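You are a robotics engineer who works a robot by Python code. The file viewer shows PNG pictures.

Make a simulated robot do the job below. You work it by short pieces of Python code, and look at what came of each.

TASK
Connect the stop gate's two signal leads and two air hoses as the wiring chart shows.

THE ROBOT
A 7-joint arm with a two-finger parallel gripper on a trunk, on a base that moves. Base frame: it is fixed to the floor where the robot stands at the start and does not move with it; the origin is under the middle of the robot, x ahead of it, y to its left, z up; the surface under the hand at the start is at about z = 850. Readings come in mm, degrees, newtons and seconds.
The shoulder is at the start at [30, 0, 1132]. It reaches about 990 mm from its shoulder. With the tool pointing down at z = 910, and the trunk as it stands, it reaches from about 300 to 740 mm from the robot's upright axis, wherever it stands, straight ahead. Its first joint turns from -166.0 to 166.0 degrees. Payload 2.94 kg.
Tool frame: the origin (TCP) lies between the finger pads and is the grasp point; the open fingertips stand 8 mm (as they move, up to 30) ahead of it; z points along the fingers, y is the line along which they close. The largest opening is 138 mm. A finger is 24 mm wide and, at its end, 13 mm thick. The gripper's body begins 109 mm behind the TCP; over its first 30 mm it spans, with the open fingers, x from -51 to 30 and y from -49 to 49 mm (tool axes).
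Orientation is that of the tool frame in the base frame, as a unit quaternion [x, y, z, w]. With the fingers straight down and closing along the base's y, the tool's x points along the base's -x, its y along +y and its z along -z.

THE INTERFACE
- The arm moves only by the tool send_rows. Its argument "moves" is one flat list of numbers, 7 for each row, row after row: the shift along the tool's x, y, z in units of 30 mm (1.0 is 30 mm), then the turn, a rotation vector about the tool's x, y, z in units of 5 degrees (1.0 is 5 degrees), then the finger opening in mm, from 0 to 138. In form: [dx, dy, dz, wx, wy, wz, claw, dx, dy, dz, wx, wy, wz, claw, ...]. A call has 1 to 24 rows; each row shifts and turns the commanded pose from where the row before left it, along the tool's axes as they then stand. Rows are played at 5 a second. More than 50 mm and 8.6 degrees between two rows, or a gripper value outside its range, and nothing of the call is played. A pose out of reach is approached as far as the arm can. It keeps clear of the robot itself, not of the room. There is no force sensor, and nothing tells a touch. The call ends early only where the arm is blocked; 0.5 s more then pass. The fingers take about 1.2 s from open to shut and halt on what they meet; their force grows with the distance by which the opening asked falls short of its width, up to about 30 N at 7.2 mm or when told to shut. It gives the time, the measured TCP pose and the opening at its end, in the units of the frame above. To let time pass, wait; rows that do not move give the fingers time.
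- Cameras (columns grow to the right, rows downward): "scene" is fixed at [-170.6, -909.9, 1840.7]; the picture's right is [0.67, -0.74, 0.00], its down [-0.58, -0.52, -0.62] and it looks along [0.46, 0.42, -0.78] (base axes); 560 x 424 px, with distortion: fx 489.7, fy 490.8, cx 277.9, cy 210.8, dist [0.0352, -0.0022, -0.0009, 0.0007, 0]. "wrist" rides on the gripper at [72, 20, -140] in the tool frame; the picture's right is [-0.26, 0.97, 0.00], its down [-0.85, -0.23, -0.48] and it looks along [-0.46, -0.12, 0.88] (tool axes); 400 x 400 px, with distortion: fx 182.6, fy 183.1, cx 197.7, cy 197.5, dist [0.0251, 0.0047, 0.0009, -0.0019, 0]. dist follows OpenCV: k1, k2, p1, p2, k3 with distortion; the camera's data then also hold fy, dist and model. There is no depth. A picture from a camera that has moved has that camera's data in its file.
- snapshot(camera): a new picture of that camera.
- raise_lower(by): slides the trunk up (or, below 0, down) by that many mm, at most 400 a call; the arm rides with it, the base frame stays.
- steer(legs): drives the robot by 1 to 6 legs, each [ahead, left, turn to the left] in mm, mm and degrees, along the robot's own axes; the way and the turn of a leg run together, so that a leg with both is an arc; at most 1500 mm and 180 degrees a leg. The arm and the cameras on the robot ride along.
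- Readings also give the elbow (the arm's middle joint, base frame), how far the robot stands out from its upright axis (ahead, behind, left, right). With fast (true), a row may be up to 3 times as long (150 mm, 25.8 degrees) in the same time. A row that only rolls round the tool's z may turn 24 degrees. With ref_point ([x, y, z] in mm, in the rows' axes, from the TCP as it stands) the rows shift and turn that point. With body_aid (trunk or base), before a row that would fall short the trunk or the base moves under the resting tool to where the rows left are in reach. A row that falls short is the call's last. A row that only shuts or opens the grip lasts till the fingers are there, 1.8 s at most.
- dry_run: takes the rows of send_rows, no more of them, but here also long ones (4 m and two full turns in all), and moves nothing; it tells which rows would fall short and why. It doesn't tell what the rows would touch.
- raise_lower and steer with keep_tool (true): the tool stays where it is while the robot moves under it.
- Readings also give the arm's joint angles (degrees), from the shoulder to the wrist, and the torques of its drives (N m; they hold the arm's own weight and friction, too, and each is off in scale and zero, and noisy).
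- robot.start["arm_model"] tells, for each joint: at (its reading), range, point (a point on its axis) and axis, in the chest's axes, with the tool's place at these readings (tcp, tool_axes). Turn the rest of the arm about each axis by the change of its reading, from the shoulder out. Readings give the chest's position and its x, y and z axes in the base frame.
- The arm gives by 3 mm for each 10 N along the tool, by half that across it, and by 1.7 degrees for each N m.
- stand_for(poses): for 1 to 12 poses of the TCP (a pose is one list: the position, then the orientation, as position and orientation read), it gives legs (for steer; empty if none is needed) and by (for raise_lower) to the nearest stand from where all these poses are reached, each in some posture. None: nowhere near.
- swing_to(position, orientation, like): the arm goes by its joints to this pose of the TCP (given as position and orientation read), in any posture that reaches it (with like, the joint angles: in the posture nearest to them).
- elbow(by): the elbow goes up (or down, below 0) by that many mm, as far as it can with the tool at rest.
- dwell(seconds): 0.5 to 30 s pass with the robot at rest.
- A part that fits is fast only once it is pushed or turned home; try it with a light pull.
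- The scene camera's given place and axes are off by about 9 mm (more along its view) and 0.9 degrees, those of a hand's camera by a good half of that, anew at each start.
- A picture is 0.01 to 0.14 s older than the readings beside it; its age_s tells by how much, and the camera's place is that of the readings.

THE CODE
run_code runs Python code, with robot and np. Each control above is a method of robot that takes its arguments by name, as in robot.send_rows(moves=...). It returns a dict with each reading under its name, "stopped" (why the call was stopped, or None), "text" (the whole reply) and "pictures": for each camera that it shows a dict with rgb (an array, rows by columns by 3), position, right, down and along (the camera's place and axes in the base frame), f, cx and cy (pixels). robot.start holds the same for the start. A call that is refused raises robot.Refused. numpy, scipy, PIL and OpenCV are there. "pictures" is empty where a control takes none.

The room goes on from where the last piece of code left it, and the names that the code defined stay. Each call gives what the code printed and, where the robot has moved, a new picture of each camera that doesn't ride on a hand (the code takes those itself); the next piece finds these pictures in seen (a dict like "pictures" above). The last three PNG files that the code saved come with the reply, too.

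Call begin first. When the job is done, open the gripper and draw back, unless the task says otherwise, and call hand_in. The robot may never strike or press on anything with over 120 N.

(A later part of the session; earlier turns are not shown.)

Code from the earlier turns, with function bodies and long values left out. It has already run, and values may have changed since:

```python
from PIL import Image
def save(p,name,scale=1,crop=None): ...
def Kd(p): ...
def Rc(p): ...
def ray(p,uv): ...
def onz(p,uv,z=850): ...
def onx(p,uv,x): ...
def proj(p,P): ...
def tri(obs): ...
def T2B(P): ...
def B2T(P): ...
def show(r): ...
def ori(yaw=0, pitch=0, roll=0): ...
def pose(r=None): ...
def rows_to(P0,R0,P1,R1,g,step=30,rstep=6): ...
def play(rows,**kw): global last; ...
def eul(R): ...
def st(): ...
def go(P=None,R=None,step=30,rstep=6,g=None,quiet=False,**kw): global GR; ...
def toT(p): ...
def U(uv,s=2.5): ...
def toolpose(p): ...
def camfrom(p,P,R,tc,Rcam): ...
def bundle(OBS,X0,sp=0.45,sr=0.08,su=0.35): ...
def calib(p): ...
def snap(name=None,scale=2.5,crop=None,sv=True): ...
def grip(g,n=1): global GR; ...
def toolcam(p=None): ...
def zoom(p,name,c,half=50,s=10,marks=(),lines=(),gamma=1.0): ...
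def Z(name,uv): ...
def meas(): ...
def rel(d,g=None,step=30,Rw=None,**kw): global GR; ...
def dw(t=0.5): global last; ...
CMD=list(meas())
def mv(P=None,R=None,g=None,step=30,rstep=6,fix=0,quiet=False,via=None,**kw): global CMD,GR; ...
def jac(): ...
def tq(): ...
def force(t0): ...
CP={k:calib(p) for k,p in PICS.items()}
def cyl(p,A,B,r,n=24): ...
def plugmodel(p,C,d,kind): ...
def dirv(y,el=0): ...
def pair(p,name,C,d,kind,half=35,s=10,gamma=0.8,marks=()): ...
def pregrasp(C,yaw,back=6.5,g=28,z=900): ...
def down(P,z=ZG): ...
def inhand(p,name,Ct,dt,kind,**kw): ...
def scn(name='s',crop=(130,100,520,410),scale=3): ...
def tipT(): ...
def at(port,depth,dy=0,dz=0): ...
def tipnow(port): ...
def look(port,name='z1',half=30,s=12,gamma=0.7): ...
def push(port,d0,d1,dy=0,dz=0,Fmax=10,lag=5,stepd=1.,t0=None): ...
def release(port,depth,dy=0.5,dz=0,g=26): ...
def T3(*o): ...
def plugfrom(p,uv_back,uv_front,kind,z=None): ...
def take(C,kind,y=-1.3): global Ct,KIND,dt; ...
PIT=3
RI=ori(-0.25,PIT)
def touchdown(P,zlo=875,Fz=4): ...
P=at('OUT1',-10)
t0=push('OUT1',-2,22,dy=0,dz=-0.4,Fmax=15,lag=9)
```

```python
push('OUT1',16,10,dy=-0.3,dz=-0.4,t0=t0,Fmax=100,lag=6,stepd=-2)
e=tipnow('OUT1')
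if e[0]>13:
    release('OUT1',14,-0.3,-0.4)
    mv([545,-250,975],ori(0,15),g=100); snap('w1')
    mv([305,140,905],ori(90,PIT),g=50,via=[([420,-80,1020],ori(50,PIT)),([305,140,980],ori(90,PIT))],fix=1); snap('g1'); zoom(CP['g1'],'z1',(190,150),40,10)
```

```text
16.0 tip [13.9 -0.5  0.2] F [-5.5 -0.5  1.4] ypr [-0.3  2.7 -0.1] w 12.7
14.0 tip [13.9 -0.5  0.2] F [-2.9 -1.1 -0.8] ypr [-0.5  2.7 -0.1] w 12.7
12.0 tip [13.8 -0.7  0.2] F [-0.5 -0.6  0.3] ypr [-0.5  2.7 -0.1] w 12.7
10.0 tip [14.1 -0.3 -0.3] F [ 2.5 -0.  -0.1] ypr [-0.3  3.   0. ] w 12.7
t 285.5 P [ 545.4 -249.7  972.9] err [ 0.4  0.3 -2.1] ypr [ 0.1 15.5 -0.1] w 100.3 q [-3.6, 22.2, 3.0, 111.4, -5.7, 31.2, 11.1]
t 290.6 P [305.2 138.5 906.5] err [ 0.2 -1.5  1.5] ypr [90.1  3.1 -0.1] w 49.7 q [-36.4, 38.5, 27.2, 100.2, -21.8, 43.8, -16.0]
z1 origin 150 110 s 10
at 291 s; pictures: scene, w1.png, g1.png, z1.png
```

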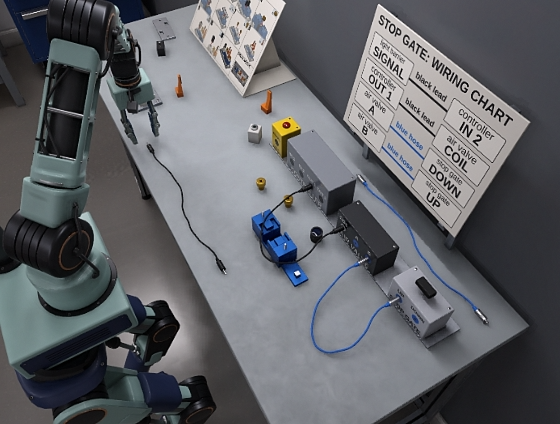

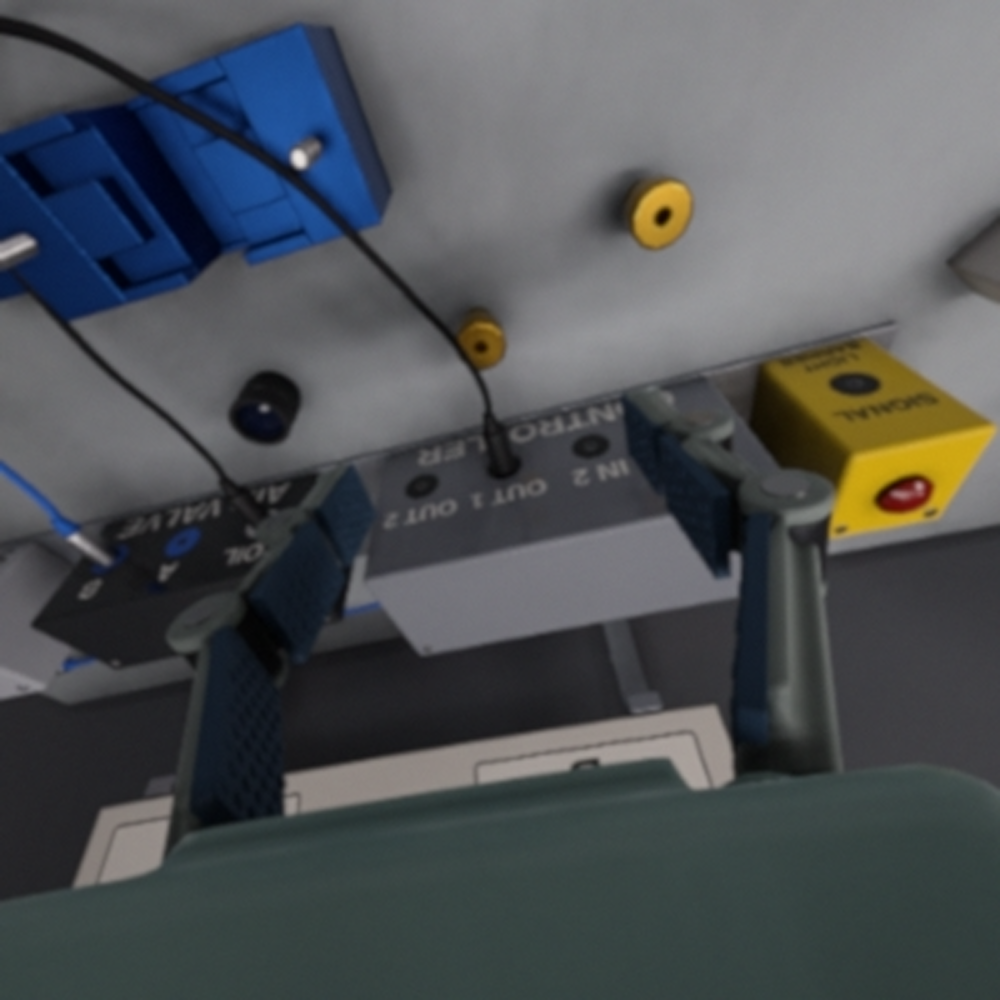

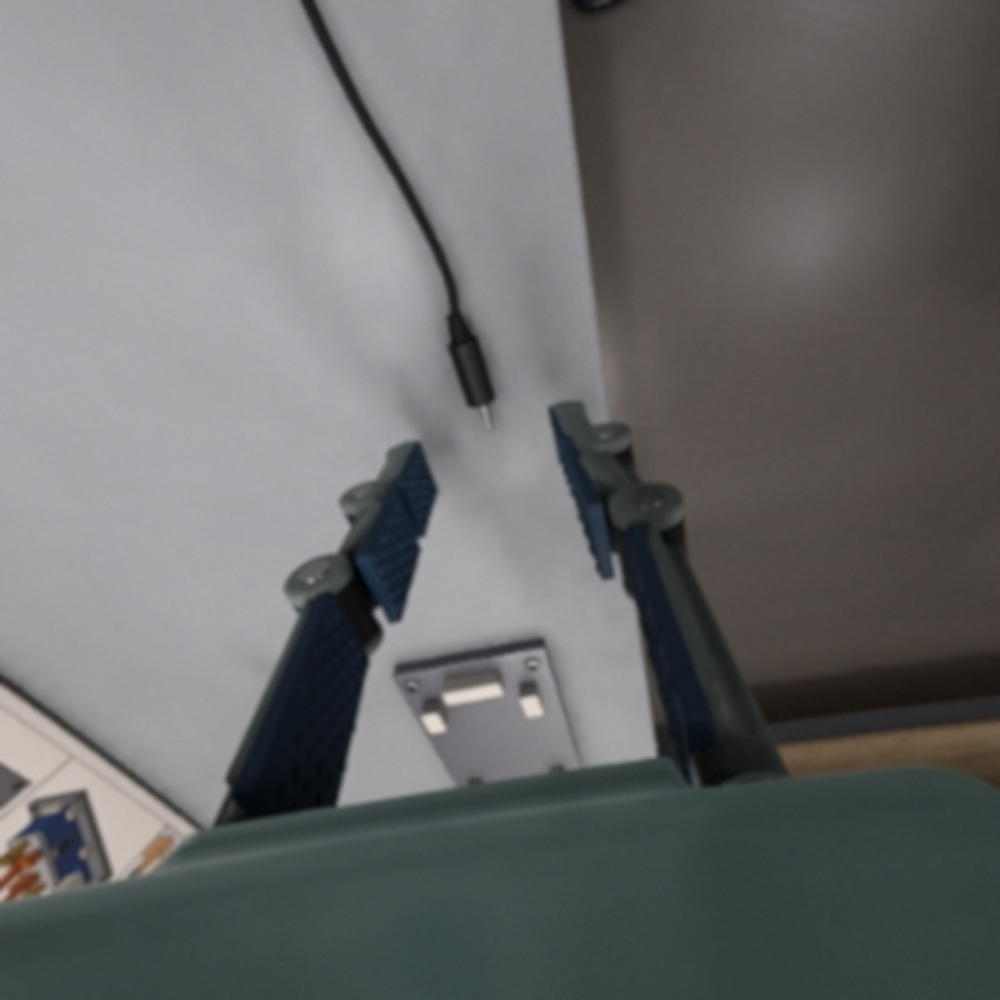

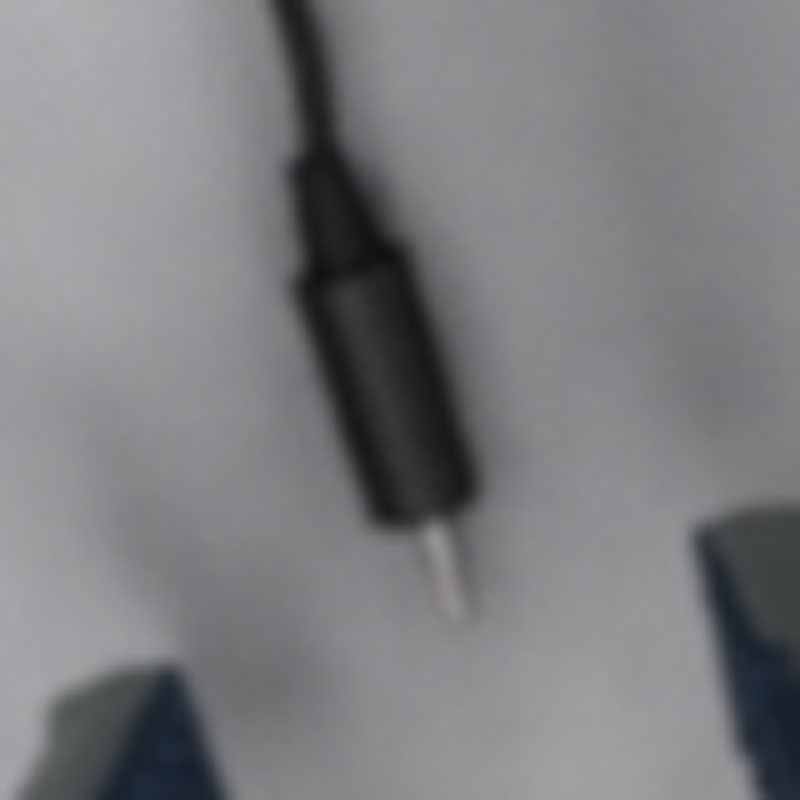

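```python
C,yaw=plugfrom(CP['g1'],Z('z1',(350,265)),Z('z1',(462,622)),'L')
P=pregrasp(C,yaw,back=5,g=24,z=895); t0=touchdown(P)
snap('g3',sv=False); pair(CP['g3'],'z1',C,dirv(yaw),'L')
mv(CMD[0]+[0,0,0.7],quiet=True); grip(9); take(C,'L')
```

```text
back [307.3 101.7 856.3] front [306.7 140.9 856.3] len 39.2 yaw 90.9 C [307.1 114.2 856.3]
t 292.5 P [307.8 109.6 895.3] err [0.7 0.4 0.3] ypr [91.   2.8 -0.1] w 23.5 q [-33.7, 37.0, 26.9, 105.4, -22.4, 40.6, -17.8]
881.0 [306.7 109.4 880.4] [ 0.1 -0.2  1.3]
880.0 [306.8 109.4 880.2] [ 0.5  0.1 -0.2]
879.0 [306.7 109.2 879.7] [ 0.2  0.2 -0.7]
878.0 [306.7 109.2 879.6] [ 0.  -0.5  2.9]
877.0 [306.7 109.2 879.6] [-0.3 -0.4  5.6]
z1 origin 163 150 s 10
w 12.9 Ct [-3.5 -1.3 23.1] dt [-0.999, 0.0, 0.049] [307.  109.6 879.2]
t 299.6 P [308.  107.8 904.2] err [ 0.9 -1.4  1.5] ypr [90.7  2.7  0. ] w 12.9 q [-33.3, 36.1, 27.4, 105.2, -21.6, 41.6, -18.2]
z2 origin 167 156 s 12
at 300 s; pictures: scene, z1.png, z2.png
```

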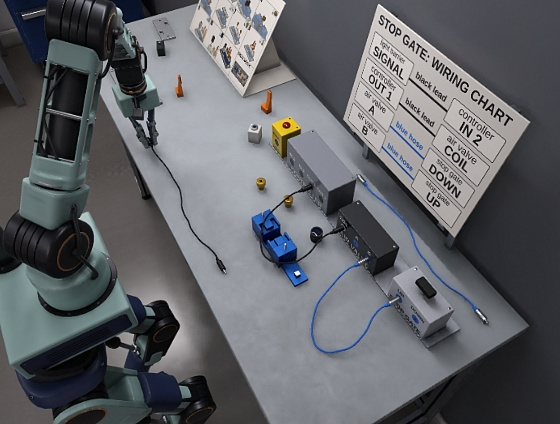

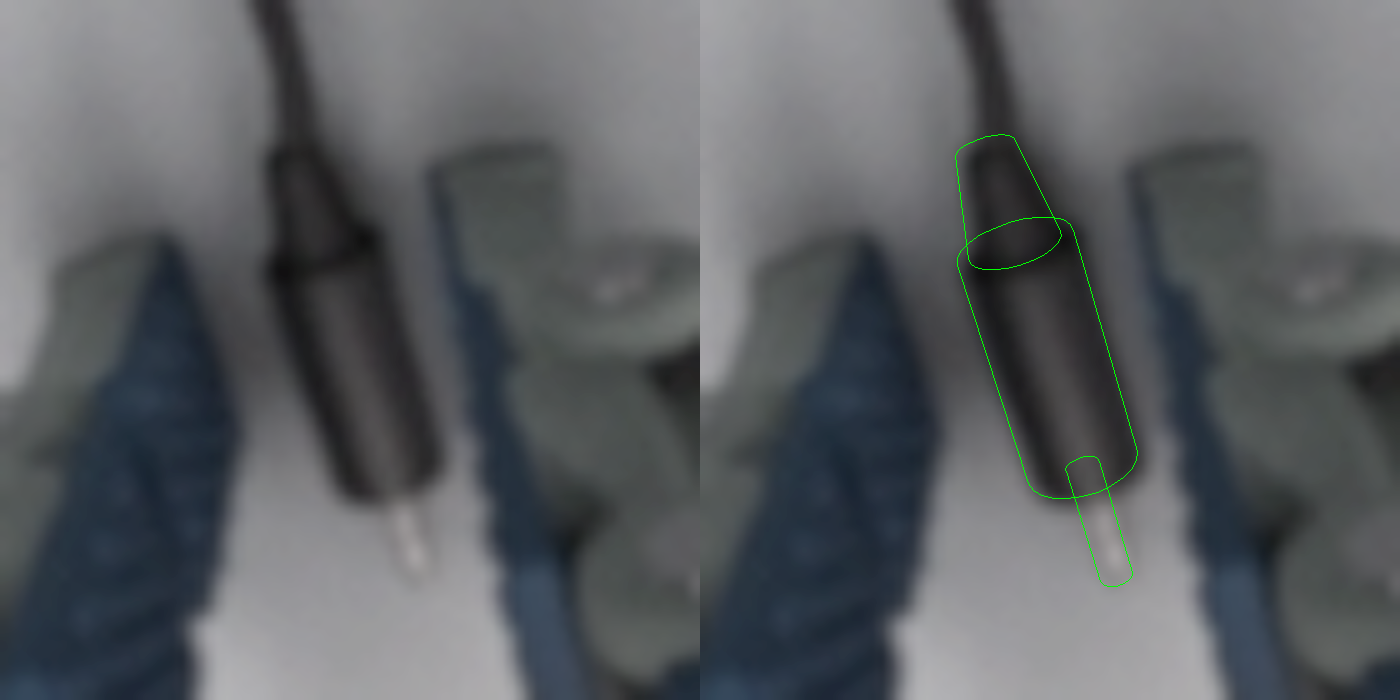

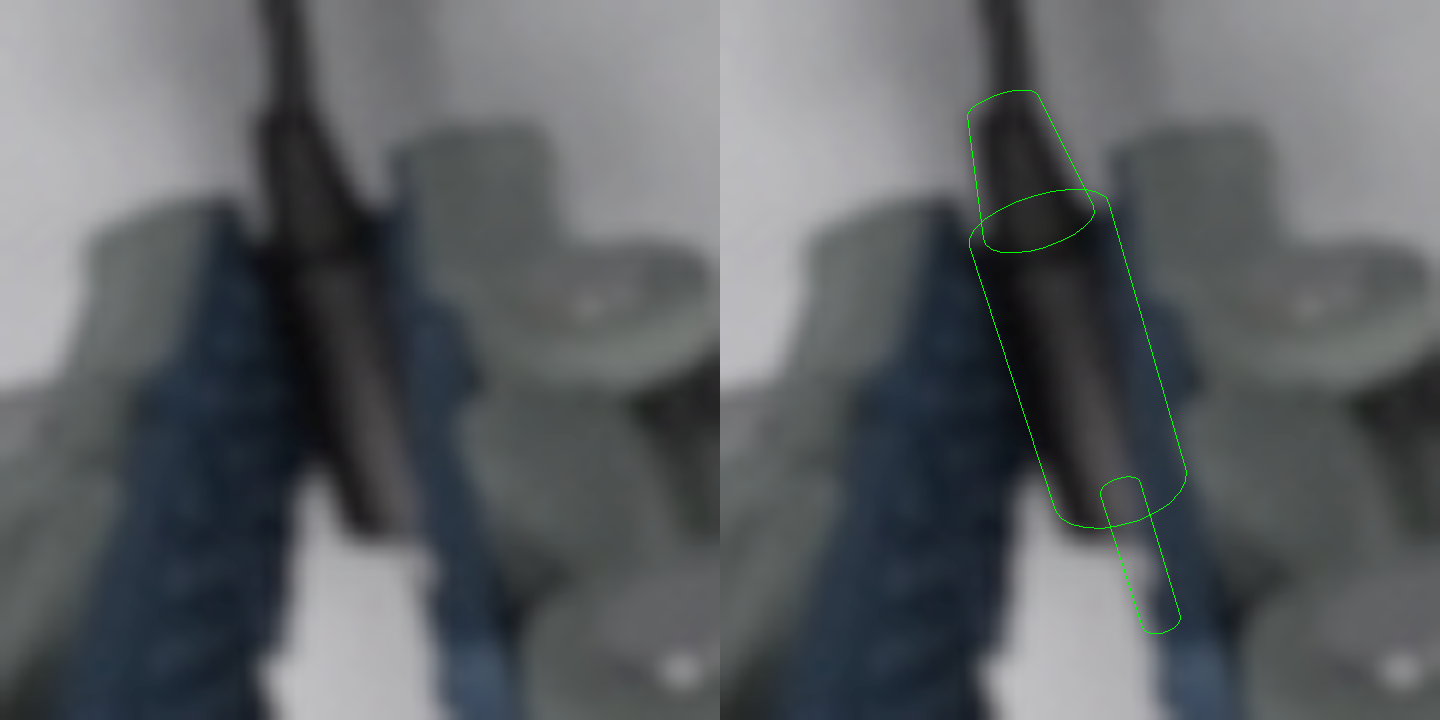

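```python
Ct=np.array([-4.3,-1.3,22.2])
mv([540,-5,1100],ori(30,PIT),via=[([340,100,980],ori(80,PIT)),([440,50,1050],ori(55,PIT))],step=18); scn('s1')
mv([520,-40,950],ori(5,PIT),via=[([525,-15,1010],ori(15,PIT))],step=12); scn('s2'); snap('w1')
```

```text
t 304.1 P [ 540.5   -5.3 1099.8] err [ 0.5 -0.3 -0.2] ypr [29.9  2.9  0.1] w 12.9 q [-20.8, 33.9, 14.5, 69.2, -8.4, 75.0, 5.4]
t 307.3 P [521.1 -39.2 951.3] err [1.1 0.8 1.3] ypr [ 4.8  2.9 -0. ] w 12.9 q [-23.1, 36.2, 7.3, 90.3, -7.1, 51.3, 29.0]
at 307 s; pictures: scene, s1.png, s2.png, w1.png
```

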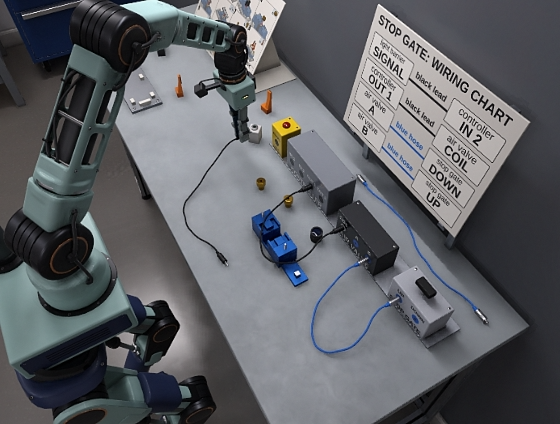

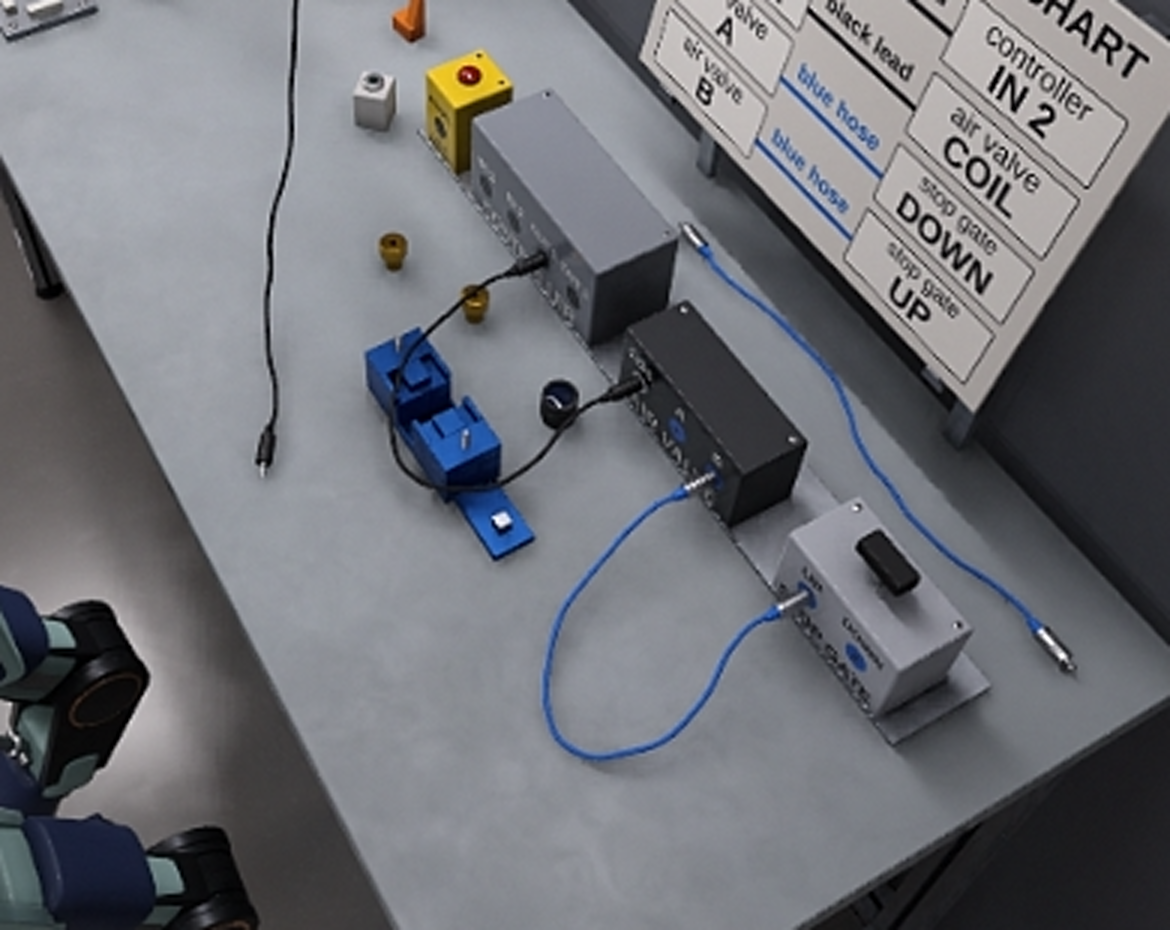

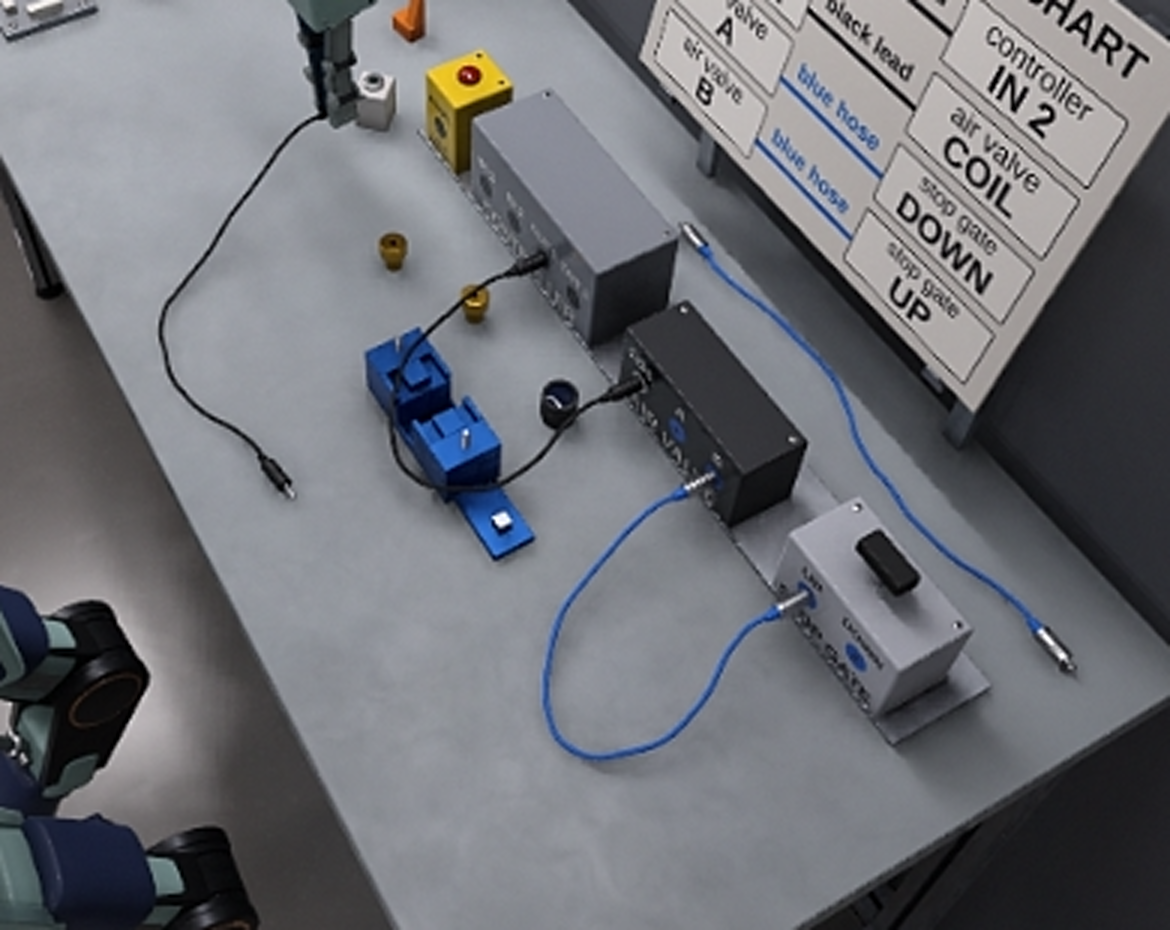

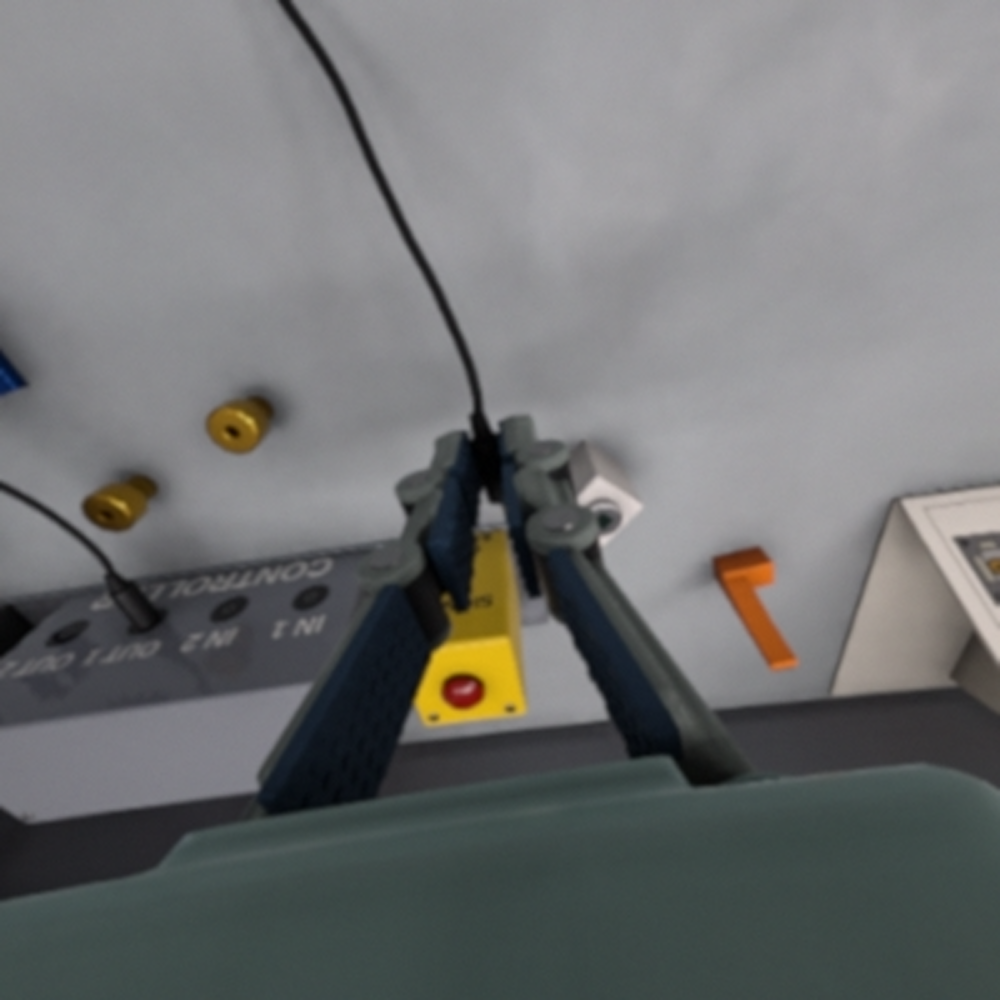

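```python
mv(at('SIG',-20,0,3),RI,step=12,fix=1,quiet=True)
mv(at('SIG',-5,0,-0.3),RI,step=6,fix=2); look('SIG','z1')
t0=push('SIG',-2,24,dy=0,dz=-0.3,Fmax=16,lag=9); look('SIG','z2')
```

```text
t 311.7 P [568.5 -73.4 918.7] err [-0.7  0.1  1.4] ypr [-0.3  3.  -0.3] w 12.9 q [-19.7, 42.9, 5.2, 84.0, -6.5, 50.6, 28.3]
z1 origin 169 164 s 12
tip-port [-5.7 -0.1  1.1]
-2.0 tip [-2.4  0.   0. ] F [-0.2 -0.7  0.1] ypr [-0.4  3.1  0.1] w 12.9
-1.0 tip [-1.8 -0.4  0.1] F [-0.1 -0.3 -0.1] ypr [-0.4  3.1  0.1] w 12.9
0.0 tip [-0.4 -0.4 -0.2] F [-0.3 -0.3 -0. ] ypr [-0.4  3.1  0.1] w 12.9
1.0 tip [ 0.2 -0.8  1.6] F [-0.1  0.2 -0.7] ypr [-0.4  3.1  0.1] w 12.9
2.0 tip [ 1.7 -1.8 -0.4] F [-0.7 -0.  -0. ] ypr [-0.4  3.1  0.1] w 12.9
3.0 tip [ 2.3 -0.8 -0. ] F [-1.3  0.3 -0.3] ypr [-0.2  3.1  0.2] w 12.9
4.0 tip [ 3.4 -0.9 -0.1] F [-1.7 -0.7 -0.2] ypr [-0.4  3.1  0.1] w 12.9
5.0 tip [ 3.4 -0.8 -0.1] F [-2.2  0.   0.1] ypr [-0.2  3.   0. ] w 12.9
6.0 tip [ 4.  -0.3 -1.1] F [-3.6  0.8  0.3] ypr [-0.1  2.9  0.1] w 12.9
7.0 tip [ 5.6  0.1 -0.3] F [-5.2 -0.1  0. ] ypr [-0.2  2.9  0.1] w 12.9
8.0 tip [ 6.5 -0.6 -0. ] F [-3.9  0.3  0.2] ypr [-0.2  2.9  0.1] w 12.9
9.0 tip [ 6.5 -0.6 -0. ] F [-3.4  0.5 -0.5] ypr [-0.4  3.   0.2] w 12.9
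10.0 tip [ 7.4 -0.5  0.4] F [-4.6 -0.3  0.9] ypr [-0.2  2.9  0. ] w 12.9
11.0 tip [ 8.8 -0.7  0.1] F [-5.7  0.4 -1.6] ypr [-0.2  2.7  0.1] w 12.9
12.0 tip [9.  0.1 0.3] F [-8.6 -0.3  0.8] ypr [-0.2  2.6 -0. ] w 12.9
13.0 tip [9.1 0.  0.4] F [-8.8 -0.3  0.4] ypr [-0.2  2.7 -0. ] w 12.9
14.0 tip [ 9.5 -0.8  0. ] F [-10.1  -0.5   3.1] ypr [-0.2  2.6 -0. ] w 12.9
15.0 tip [10.3 -0.5  0.2] F [-12.1  -1.6   1.3] ypr [-0.3  2.4 -0. ] w 12.9
16.0 tip [10.5 -0.5  0.2] F [-12.6  -1.7   1.5] ypr [-0.3  2.4 -0. ] w 12.9
17.0 tip [12.4 -0.7 -0.2] F [-10.2  -0.6   0.8] ypr [-0.2  2.4  0.1] w 12.9
18.0 tip [13.1 -0.7 -0.1] F [-9.7 -0.2  0.8] ypr [-0.2  2.4  0.1] w 12.9
19.0 tip [13.8 -0.5 -0.9] F [-10.6  -1.6   0.7] ypr [-0.2  2.4  0.1] w 12.9
20.0 tip [13.9 -0.6 -1. ] F [-11.5  -2.4   0.7] ypr [-0.3  2.4 -0. ] w 12.9
21.0 tip [14.   0.1 -0.8] F [-14.9  -3.3   4.1] ypr [-0.3  2.2 -0.1] w 12.9
22.0 tip [14.1  0.1 -0.8] F [-15.9  -2.7   3.1] ypr [-0.3  2.2 -0.2] w 12.9
23.0 tip [14.1  0.1 -0.9] F [-17.3  -2.3   3.2] ypr [-0.3  2.1 -0.1] w 12.9
z2 origin 169 164 s 12
tip-port [14.1  0.1 -0.9]
at 326 s; pictures: scene, z1.png, z2.png
```

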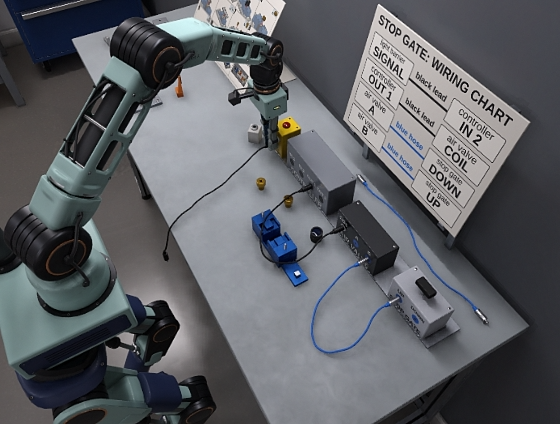

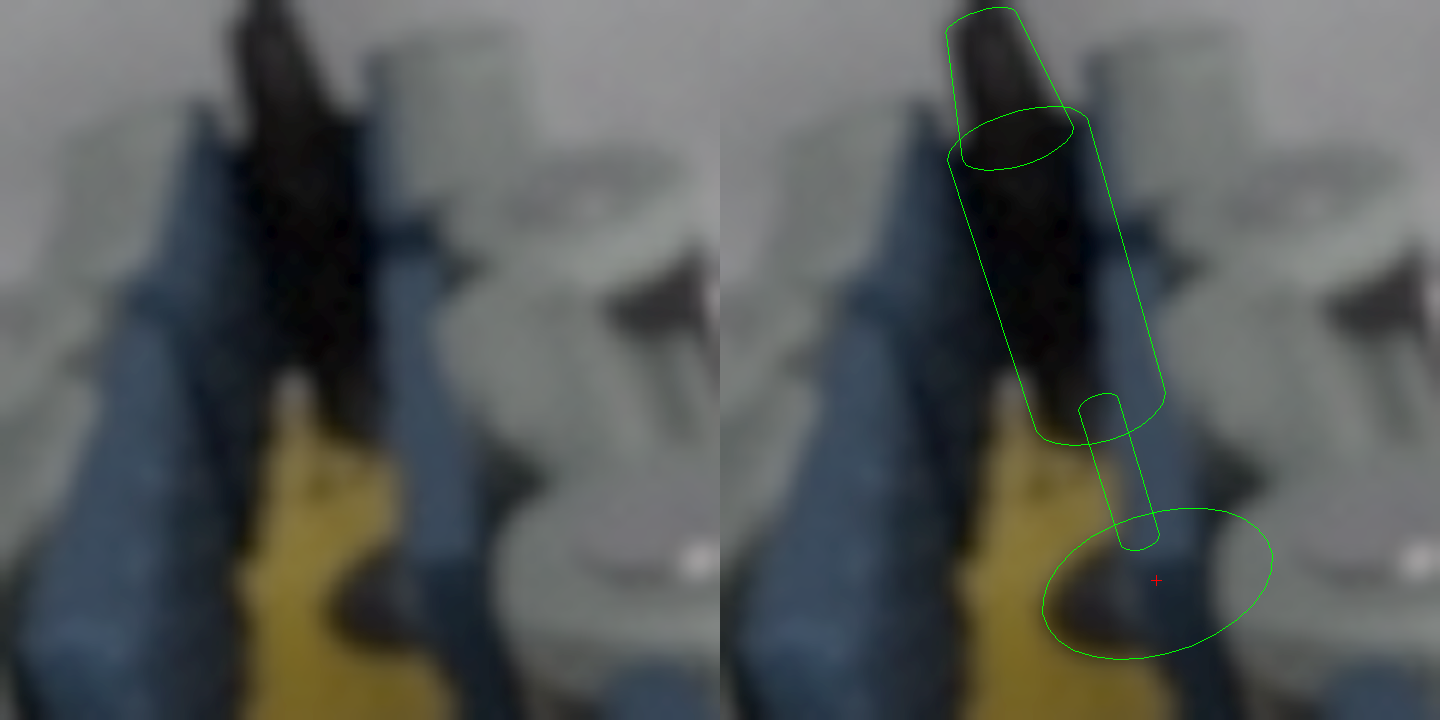

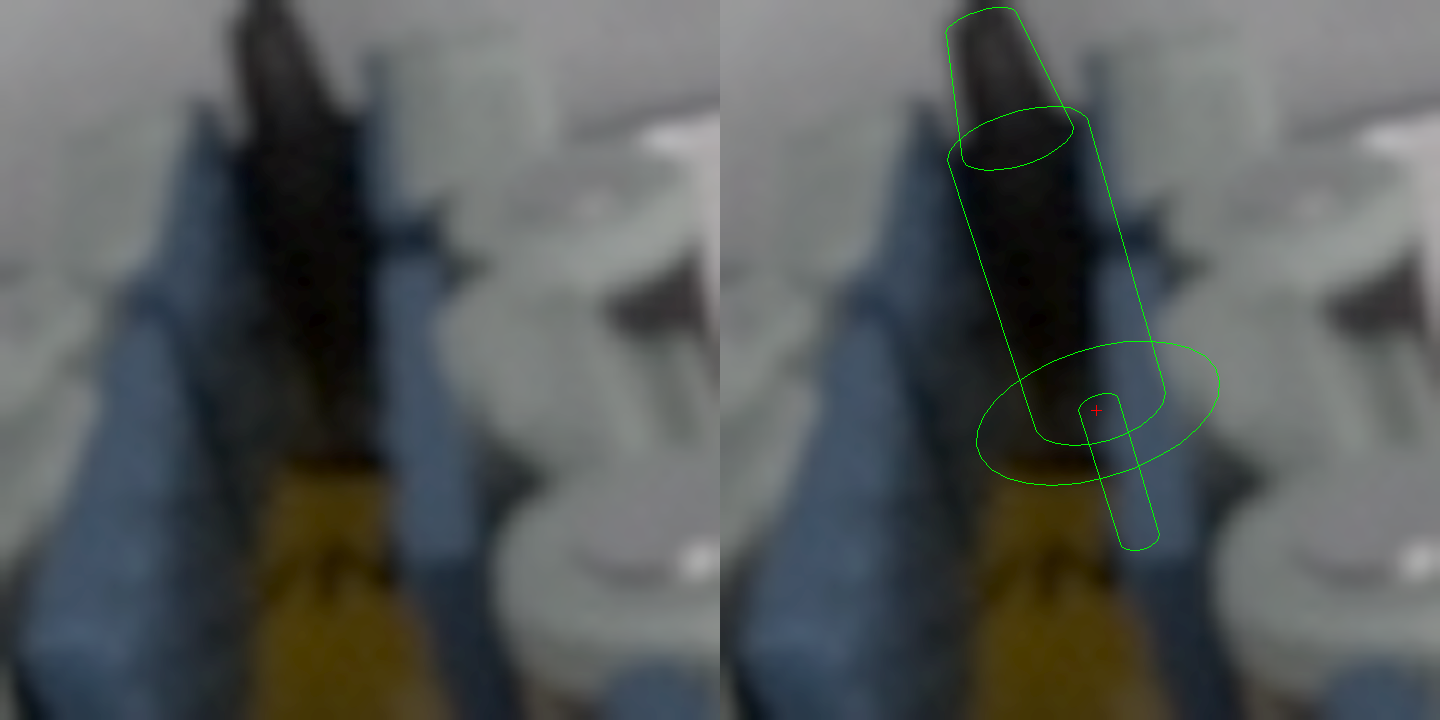

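```python
push('SIG',16,10,dy=-0.3,dz=-0.4,t0=t0,Fmax=100,lag=6,stepd=-2)
e=tipnow('SIG')
if e[0]>13:
    release('SIG',14.5,-0.3,-0.4)
    mv([360,-140,960],ori(10,0),g=60,via=[([480,-100,1000],None)],fix=1); snap('g1'); scn()
```

```text
16.0 tip [14.2  0.4 -1.1] F [-5.1 -0.9  2. ] ypr [-0.2  2.9  0.1] w 12.9
14.0 tip [14.4  0.1 -0.9] F [-1.6 -0.2  0.4] ypr [-0.2  3.   0.2] w 12.9
12.0 tip [14.1 -0.9 -0.8] F [ 3.3  0.3 -0. ] ypr [-0.2  3.3  0.2] w 12.9
10.0 tip [14.  -1.6 -0.3] F [ 5.4 -0.1  0.3] ypr [-0.5  3.6  0.1] w 12.9
t 333.8 P [ 361.6 -139.4  959.5] err [ 1.6  0.6 -0.5] ypr [ 9.9 -0.2  0. ] w 59.4 q [-17.1, 13.1, 9.2, 126.5, -2.9, 40.7, 18.9]
at 334 s; pictures: scene, g1.png, s.png
```

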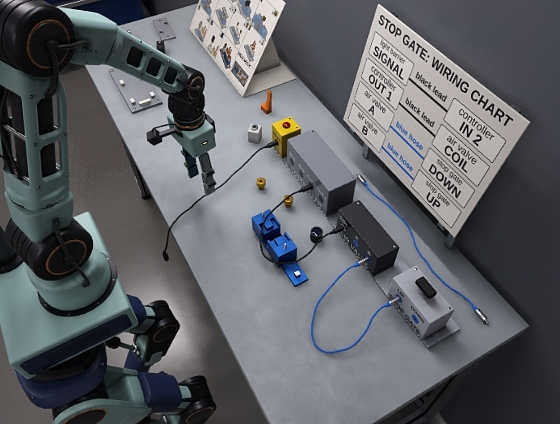

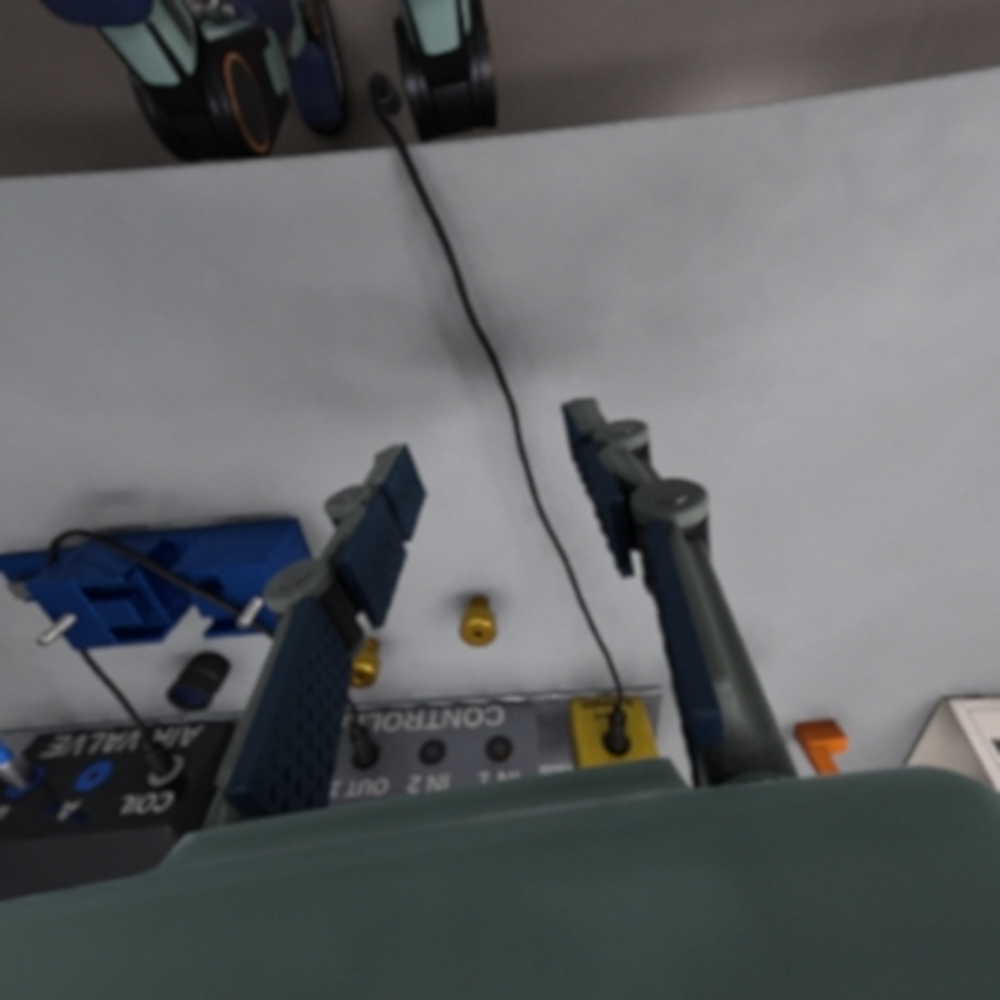

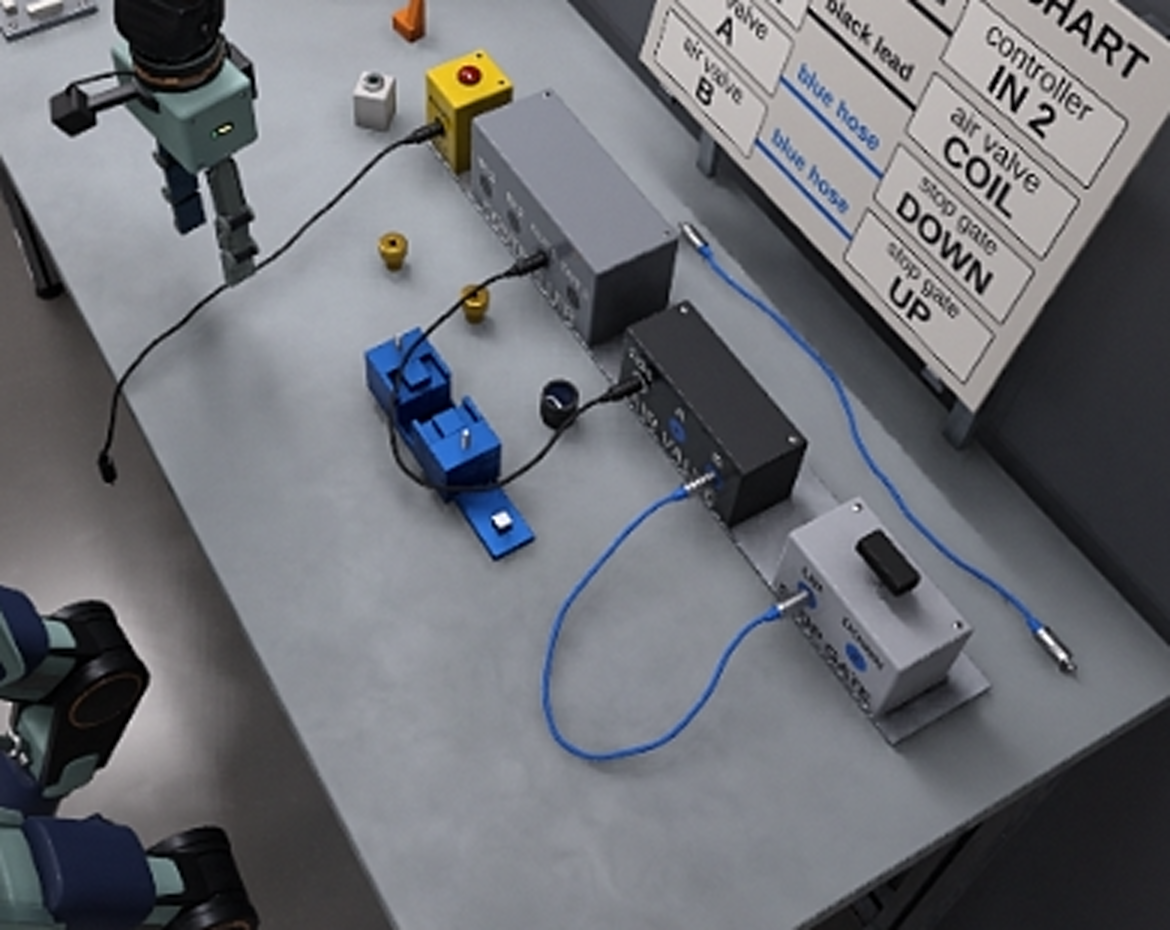

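```python
mv([380,-200,1010],ori(0,0),quiet=True)
r=robot.steer(legs=[[-50,0,0],[0,290,0]]); last=r; print(r['text']); CMD=list(meas())
print(B2T([*r['robot x, y, heading'][:2],0]),CMD[0])
mv([330,-130,1000],ori(-100,0),quiet=True)
mv([330,-140,930],ori(-165,0),g=50,fix=1); snap('g2'); scn()
```

```text
clock: 338.5
position: [339.3, -27.5, 1011.7]
orientation: [0.162, 0.987, 0.0, 0.001]
gripper_width: 59.4
joint angles: [-10.8, 6.9, 4.8, 124.0, -0.8, 49.2, 16.6]
joint torques: [0.43, -9.73, 0.6, -6.54, 0.17, 0.08, -0.09]
elbow: [49.4, -13.1, 1487.5]
trunk travel left (down, up): [-352.0, 102.0]
robot x, y, heading: [-51.5, -0.6, -18.3]
stands out: [432.0, 283.0, 283.0, 283.0]
chest position: [-52.3, 0.6, 1132.4]
chest axes: [[0.9497, -0.3133, 0.0], [0.3133, 0.9497, 0.0002], [-0.0001, -0.0002, 1.0]]
[-48.5 -17.3   0. ] [ 329.    84.3 1010.6]
t 345.5 P [ 328.9 -140.1  930.4] err [-1.1 -0.1  0.4] ypr [-164.9    0.     0.1] w 49.3 q [-2.8, 18.8, -25.7, 127.0, 13.3, 36.7, 133.2]
at 346 s; pictures: scene, g2.png, s.png
```

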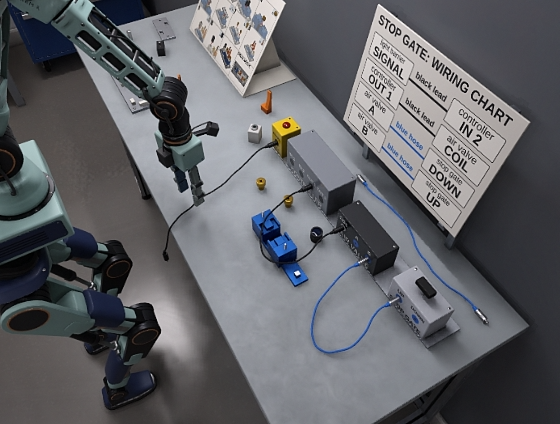

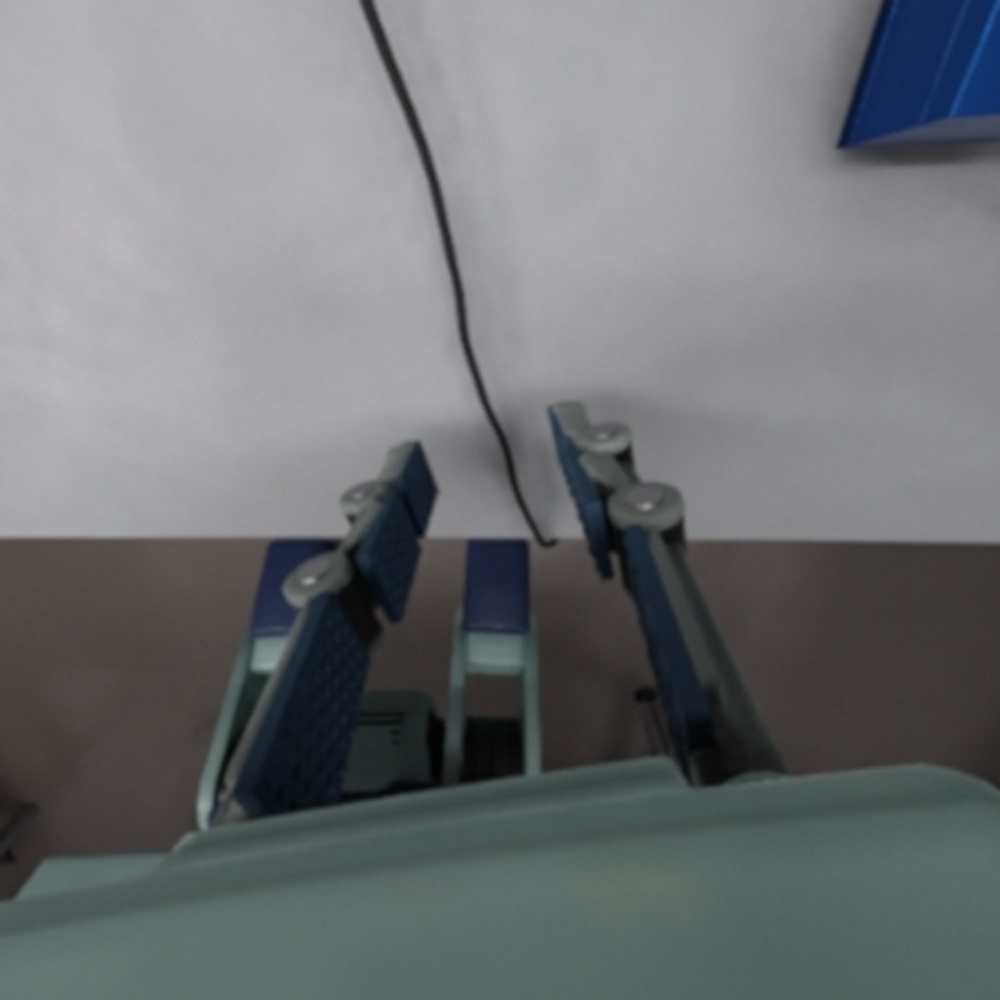

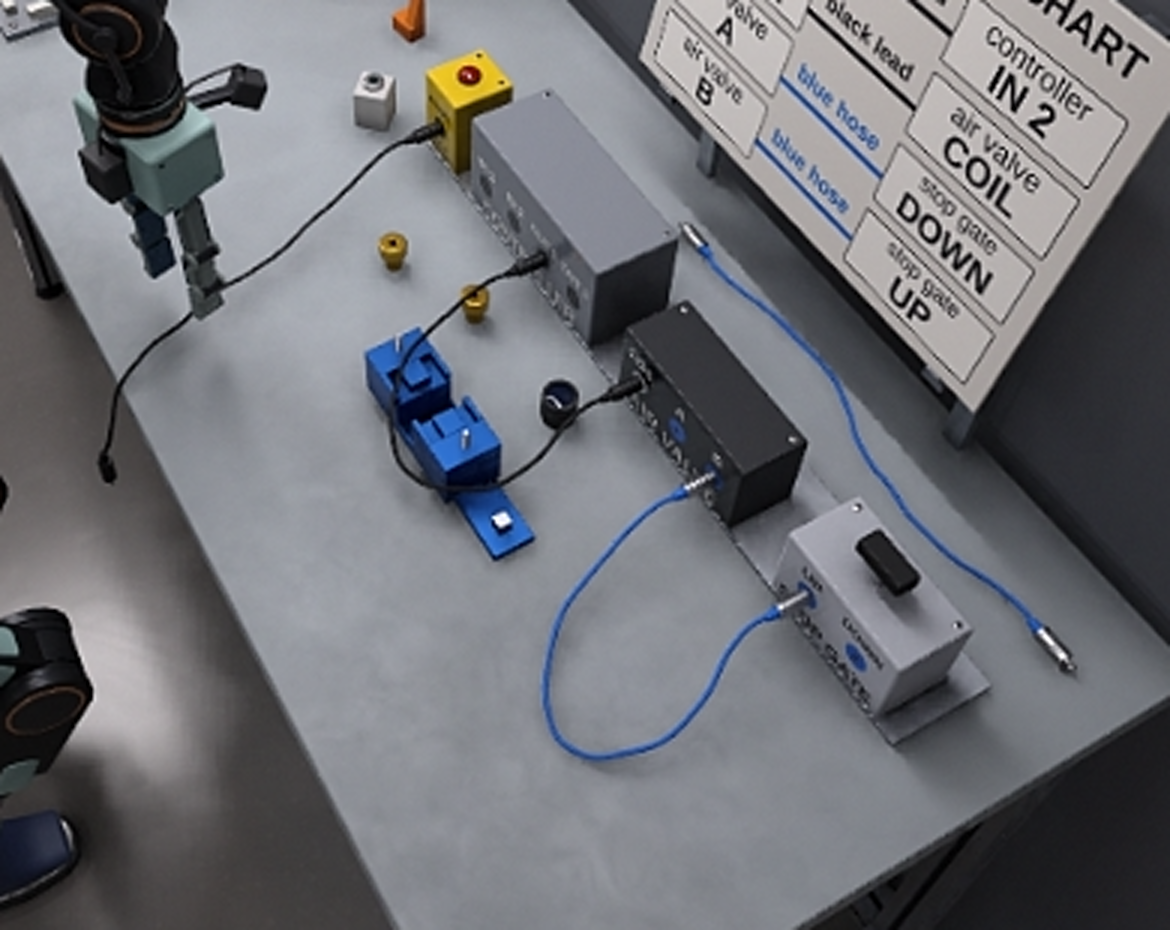

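```python
mv([300,-60,930],ori(-165,0),g=138,quiet=True); snap('g3',sv=False)
mv([290,-240,935],ori(-165,0),quiet=True); snap('g4')
from scipy.ndimage import map_coordinates,gaussian_filter,median_filter
def ridge(p):
    g=p['rgb'].astype(float).mean(2); return gaussian_filter(np.clip(1-g/(median_filter(g,15)+5),0,1),0.5)
RG={k:ridge(CP[k]) for k in('g1','g2','g3','g4')}
for X in range(255,400,12):
    Yg,Zg=np.meshgrid(np.arange(-200,-100,0.5),np.arange(848,890,0.5)); Pq=np.c_[np.full(Yg.size,X),Yg.ravel(),Zg.ravel()].astype(float)
    sc=[map_coordinates(RG[k],proj(CP[k],Pq).T[::-1],order=1) for k in RG]; i=np.argmax(np.sum(sc,0)); print(Pq[i],np.round([s_[i] for s_ in sc],2).tolist())
print('edge',onz(CP['g2'],U((100,538)),850),onz(CP['g2'],U((900,542)),850))
```

```text
[ 255.  -166.5  857.5] [0.33, 0.55, 0.56, 0.68]
[ 267.  -161.5  861.5] [0.4, 0.57, 0.62, 0.58]
[ 279.  -157.   865.5] [0.51, 0.54, 0.51, 0.6]
[ 291.  -152.5  868.5] [0.51, 0.6, 0.41, 0.63]
[ 303.  -149.   868.5] [0.41, 0.63, 0.52, 0.67]
[ 315.  -146.5  869. ] [0.45, 0.62, 0.66, 0.67]
[ 327.  -141.5  870.5] [0.38, 0.61, 0.71, 0.63]
[ 339.  -136.5  871.5] [0.47, 0.61, 0.69, 0.7]
[ 351.  -133.   872.5] [0.46, 0.62, 0.68, 0.7]
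[ 363.  -129.5  872.5] [0.48, 0.61, 0.66, 0.73]
[ 375. -128.  872.] [0.47, 0.62, 0.65, 0.71]
[ 387.  -126.5  872. ] [0.49, 0.62, 0.66, 0.73]
[ 399. -124.  873.] [0.48, 0.63, 0.69, 0.74]
edge [251.9  81.  850. ] [ 249.6 -371.   850. ]
at 348 s; pictures: scene, g4.png
```

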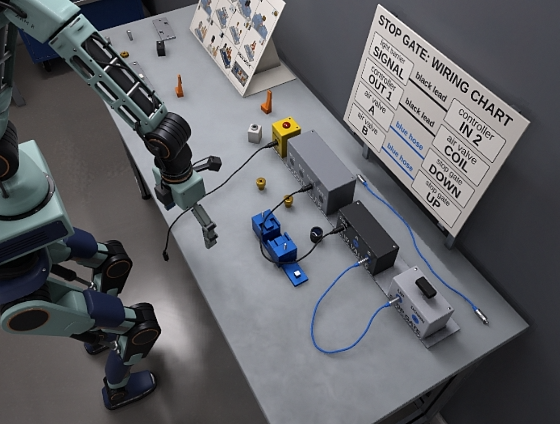

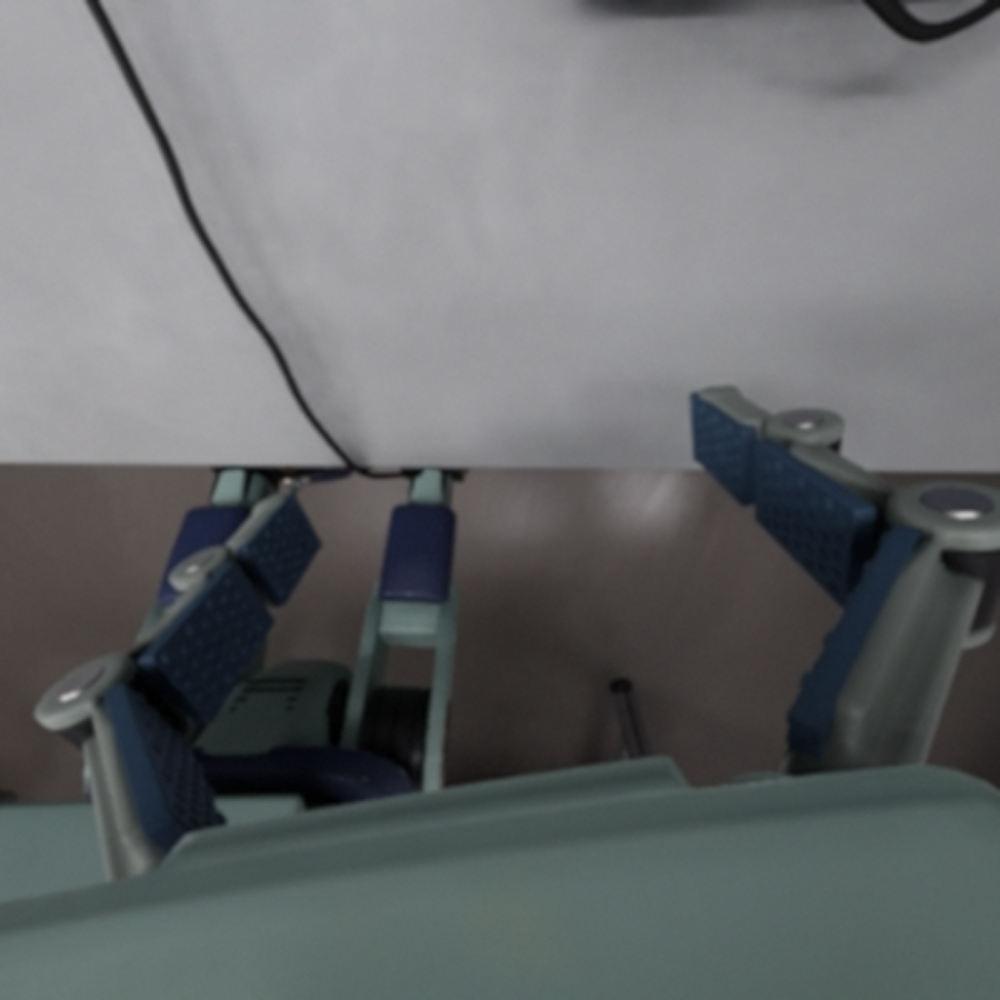

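```python
mv([274,-159,925],ori(-160,0),g=30,fix=1,quiet=True)
mv([274,-159,883],step=8,fix=1); snap('g3',sv=False); grip(0,2); print(last['gripper_width']); snap('g4',sv=False)
Image.fromarray(np.hstack([zoom(CP[k],None,(198,185),45,7) for k in('g3','g4')])).save('z1.png')
mv([310,-150,1000],via=[([276,-158,915],None)],step=10); snap('w1'); scn()
```

```text
t 352.5 P [ 273.2 -158.6  882.8] err [-0.8  0.4 -0.2] ypr [-159.8    0.1    0.4] w 29.5 q [3.8, 21.1, -24.5, 136.4, 19.5, 25.3, 116.1]
2.8
t 357.4 P [ 309.6 -147.2 1000. ] err [-0.4  2.8 -0. ] ypr [-159.8    0.1    0.4] w 2.8 q [-7.4, 7.7, -31.3, 126.2, 5.0, 47.1, 133.6]
at 358 s; pictures: scene, z1.png, w1.png, s.png
```

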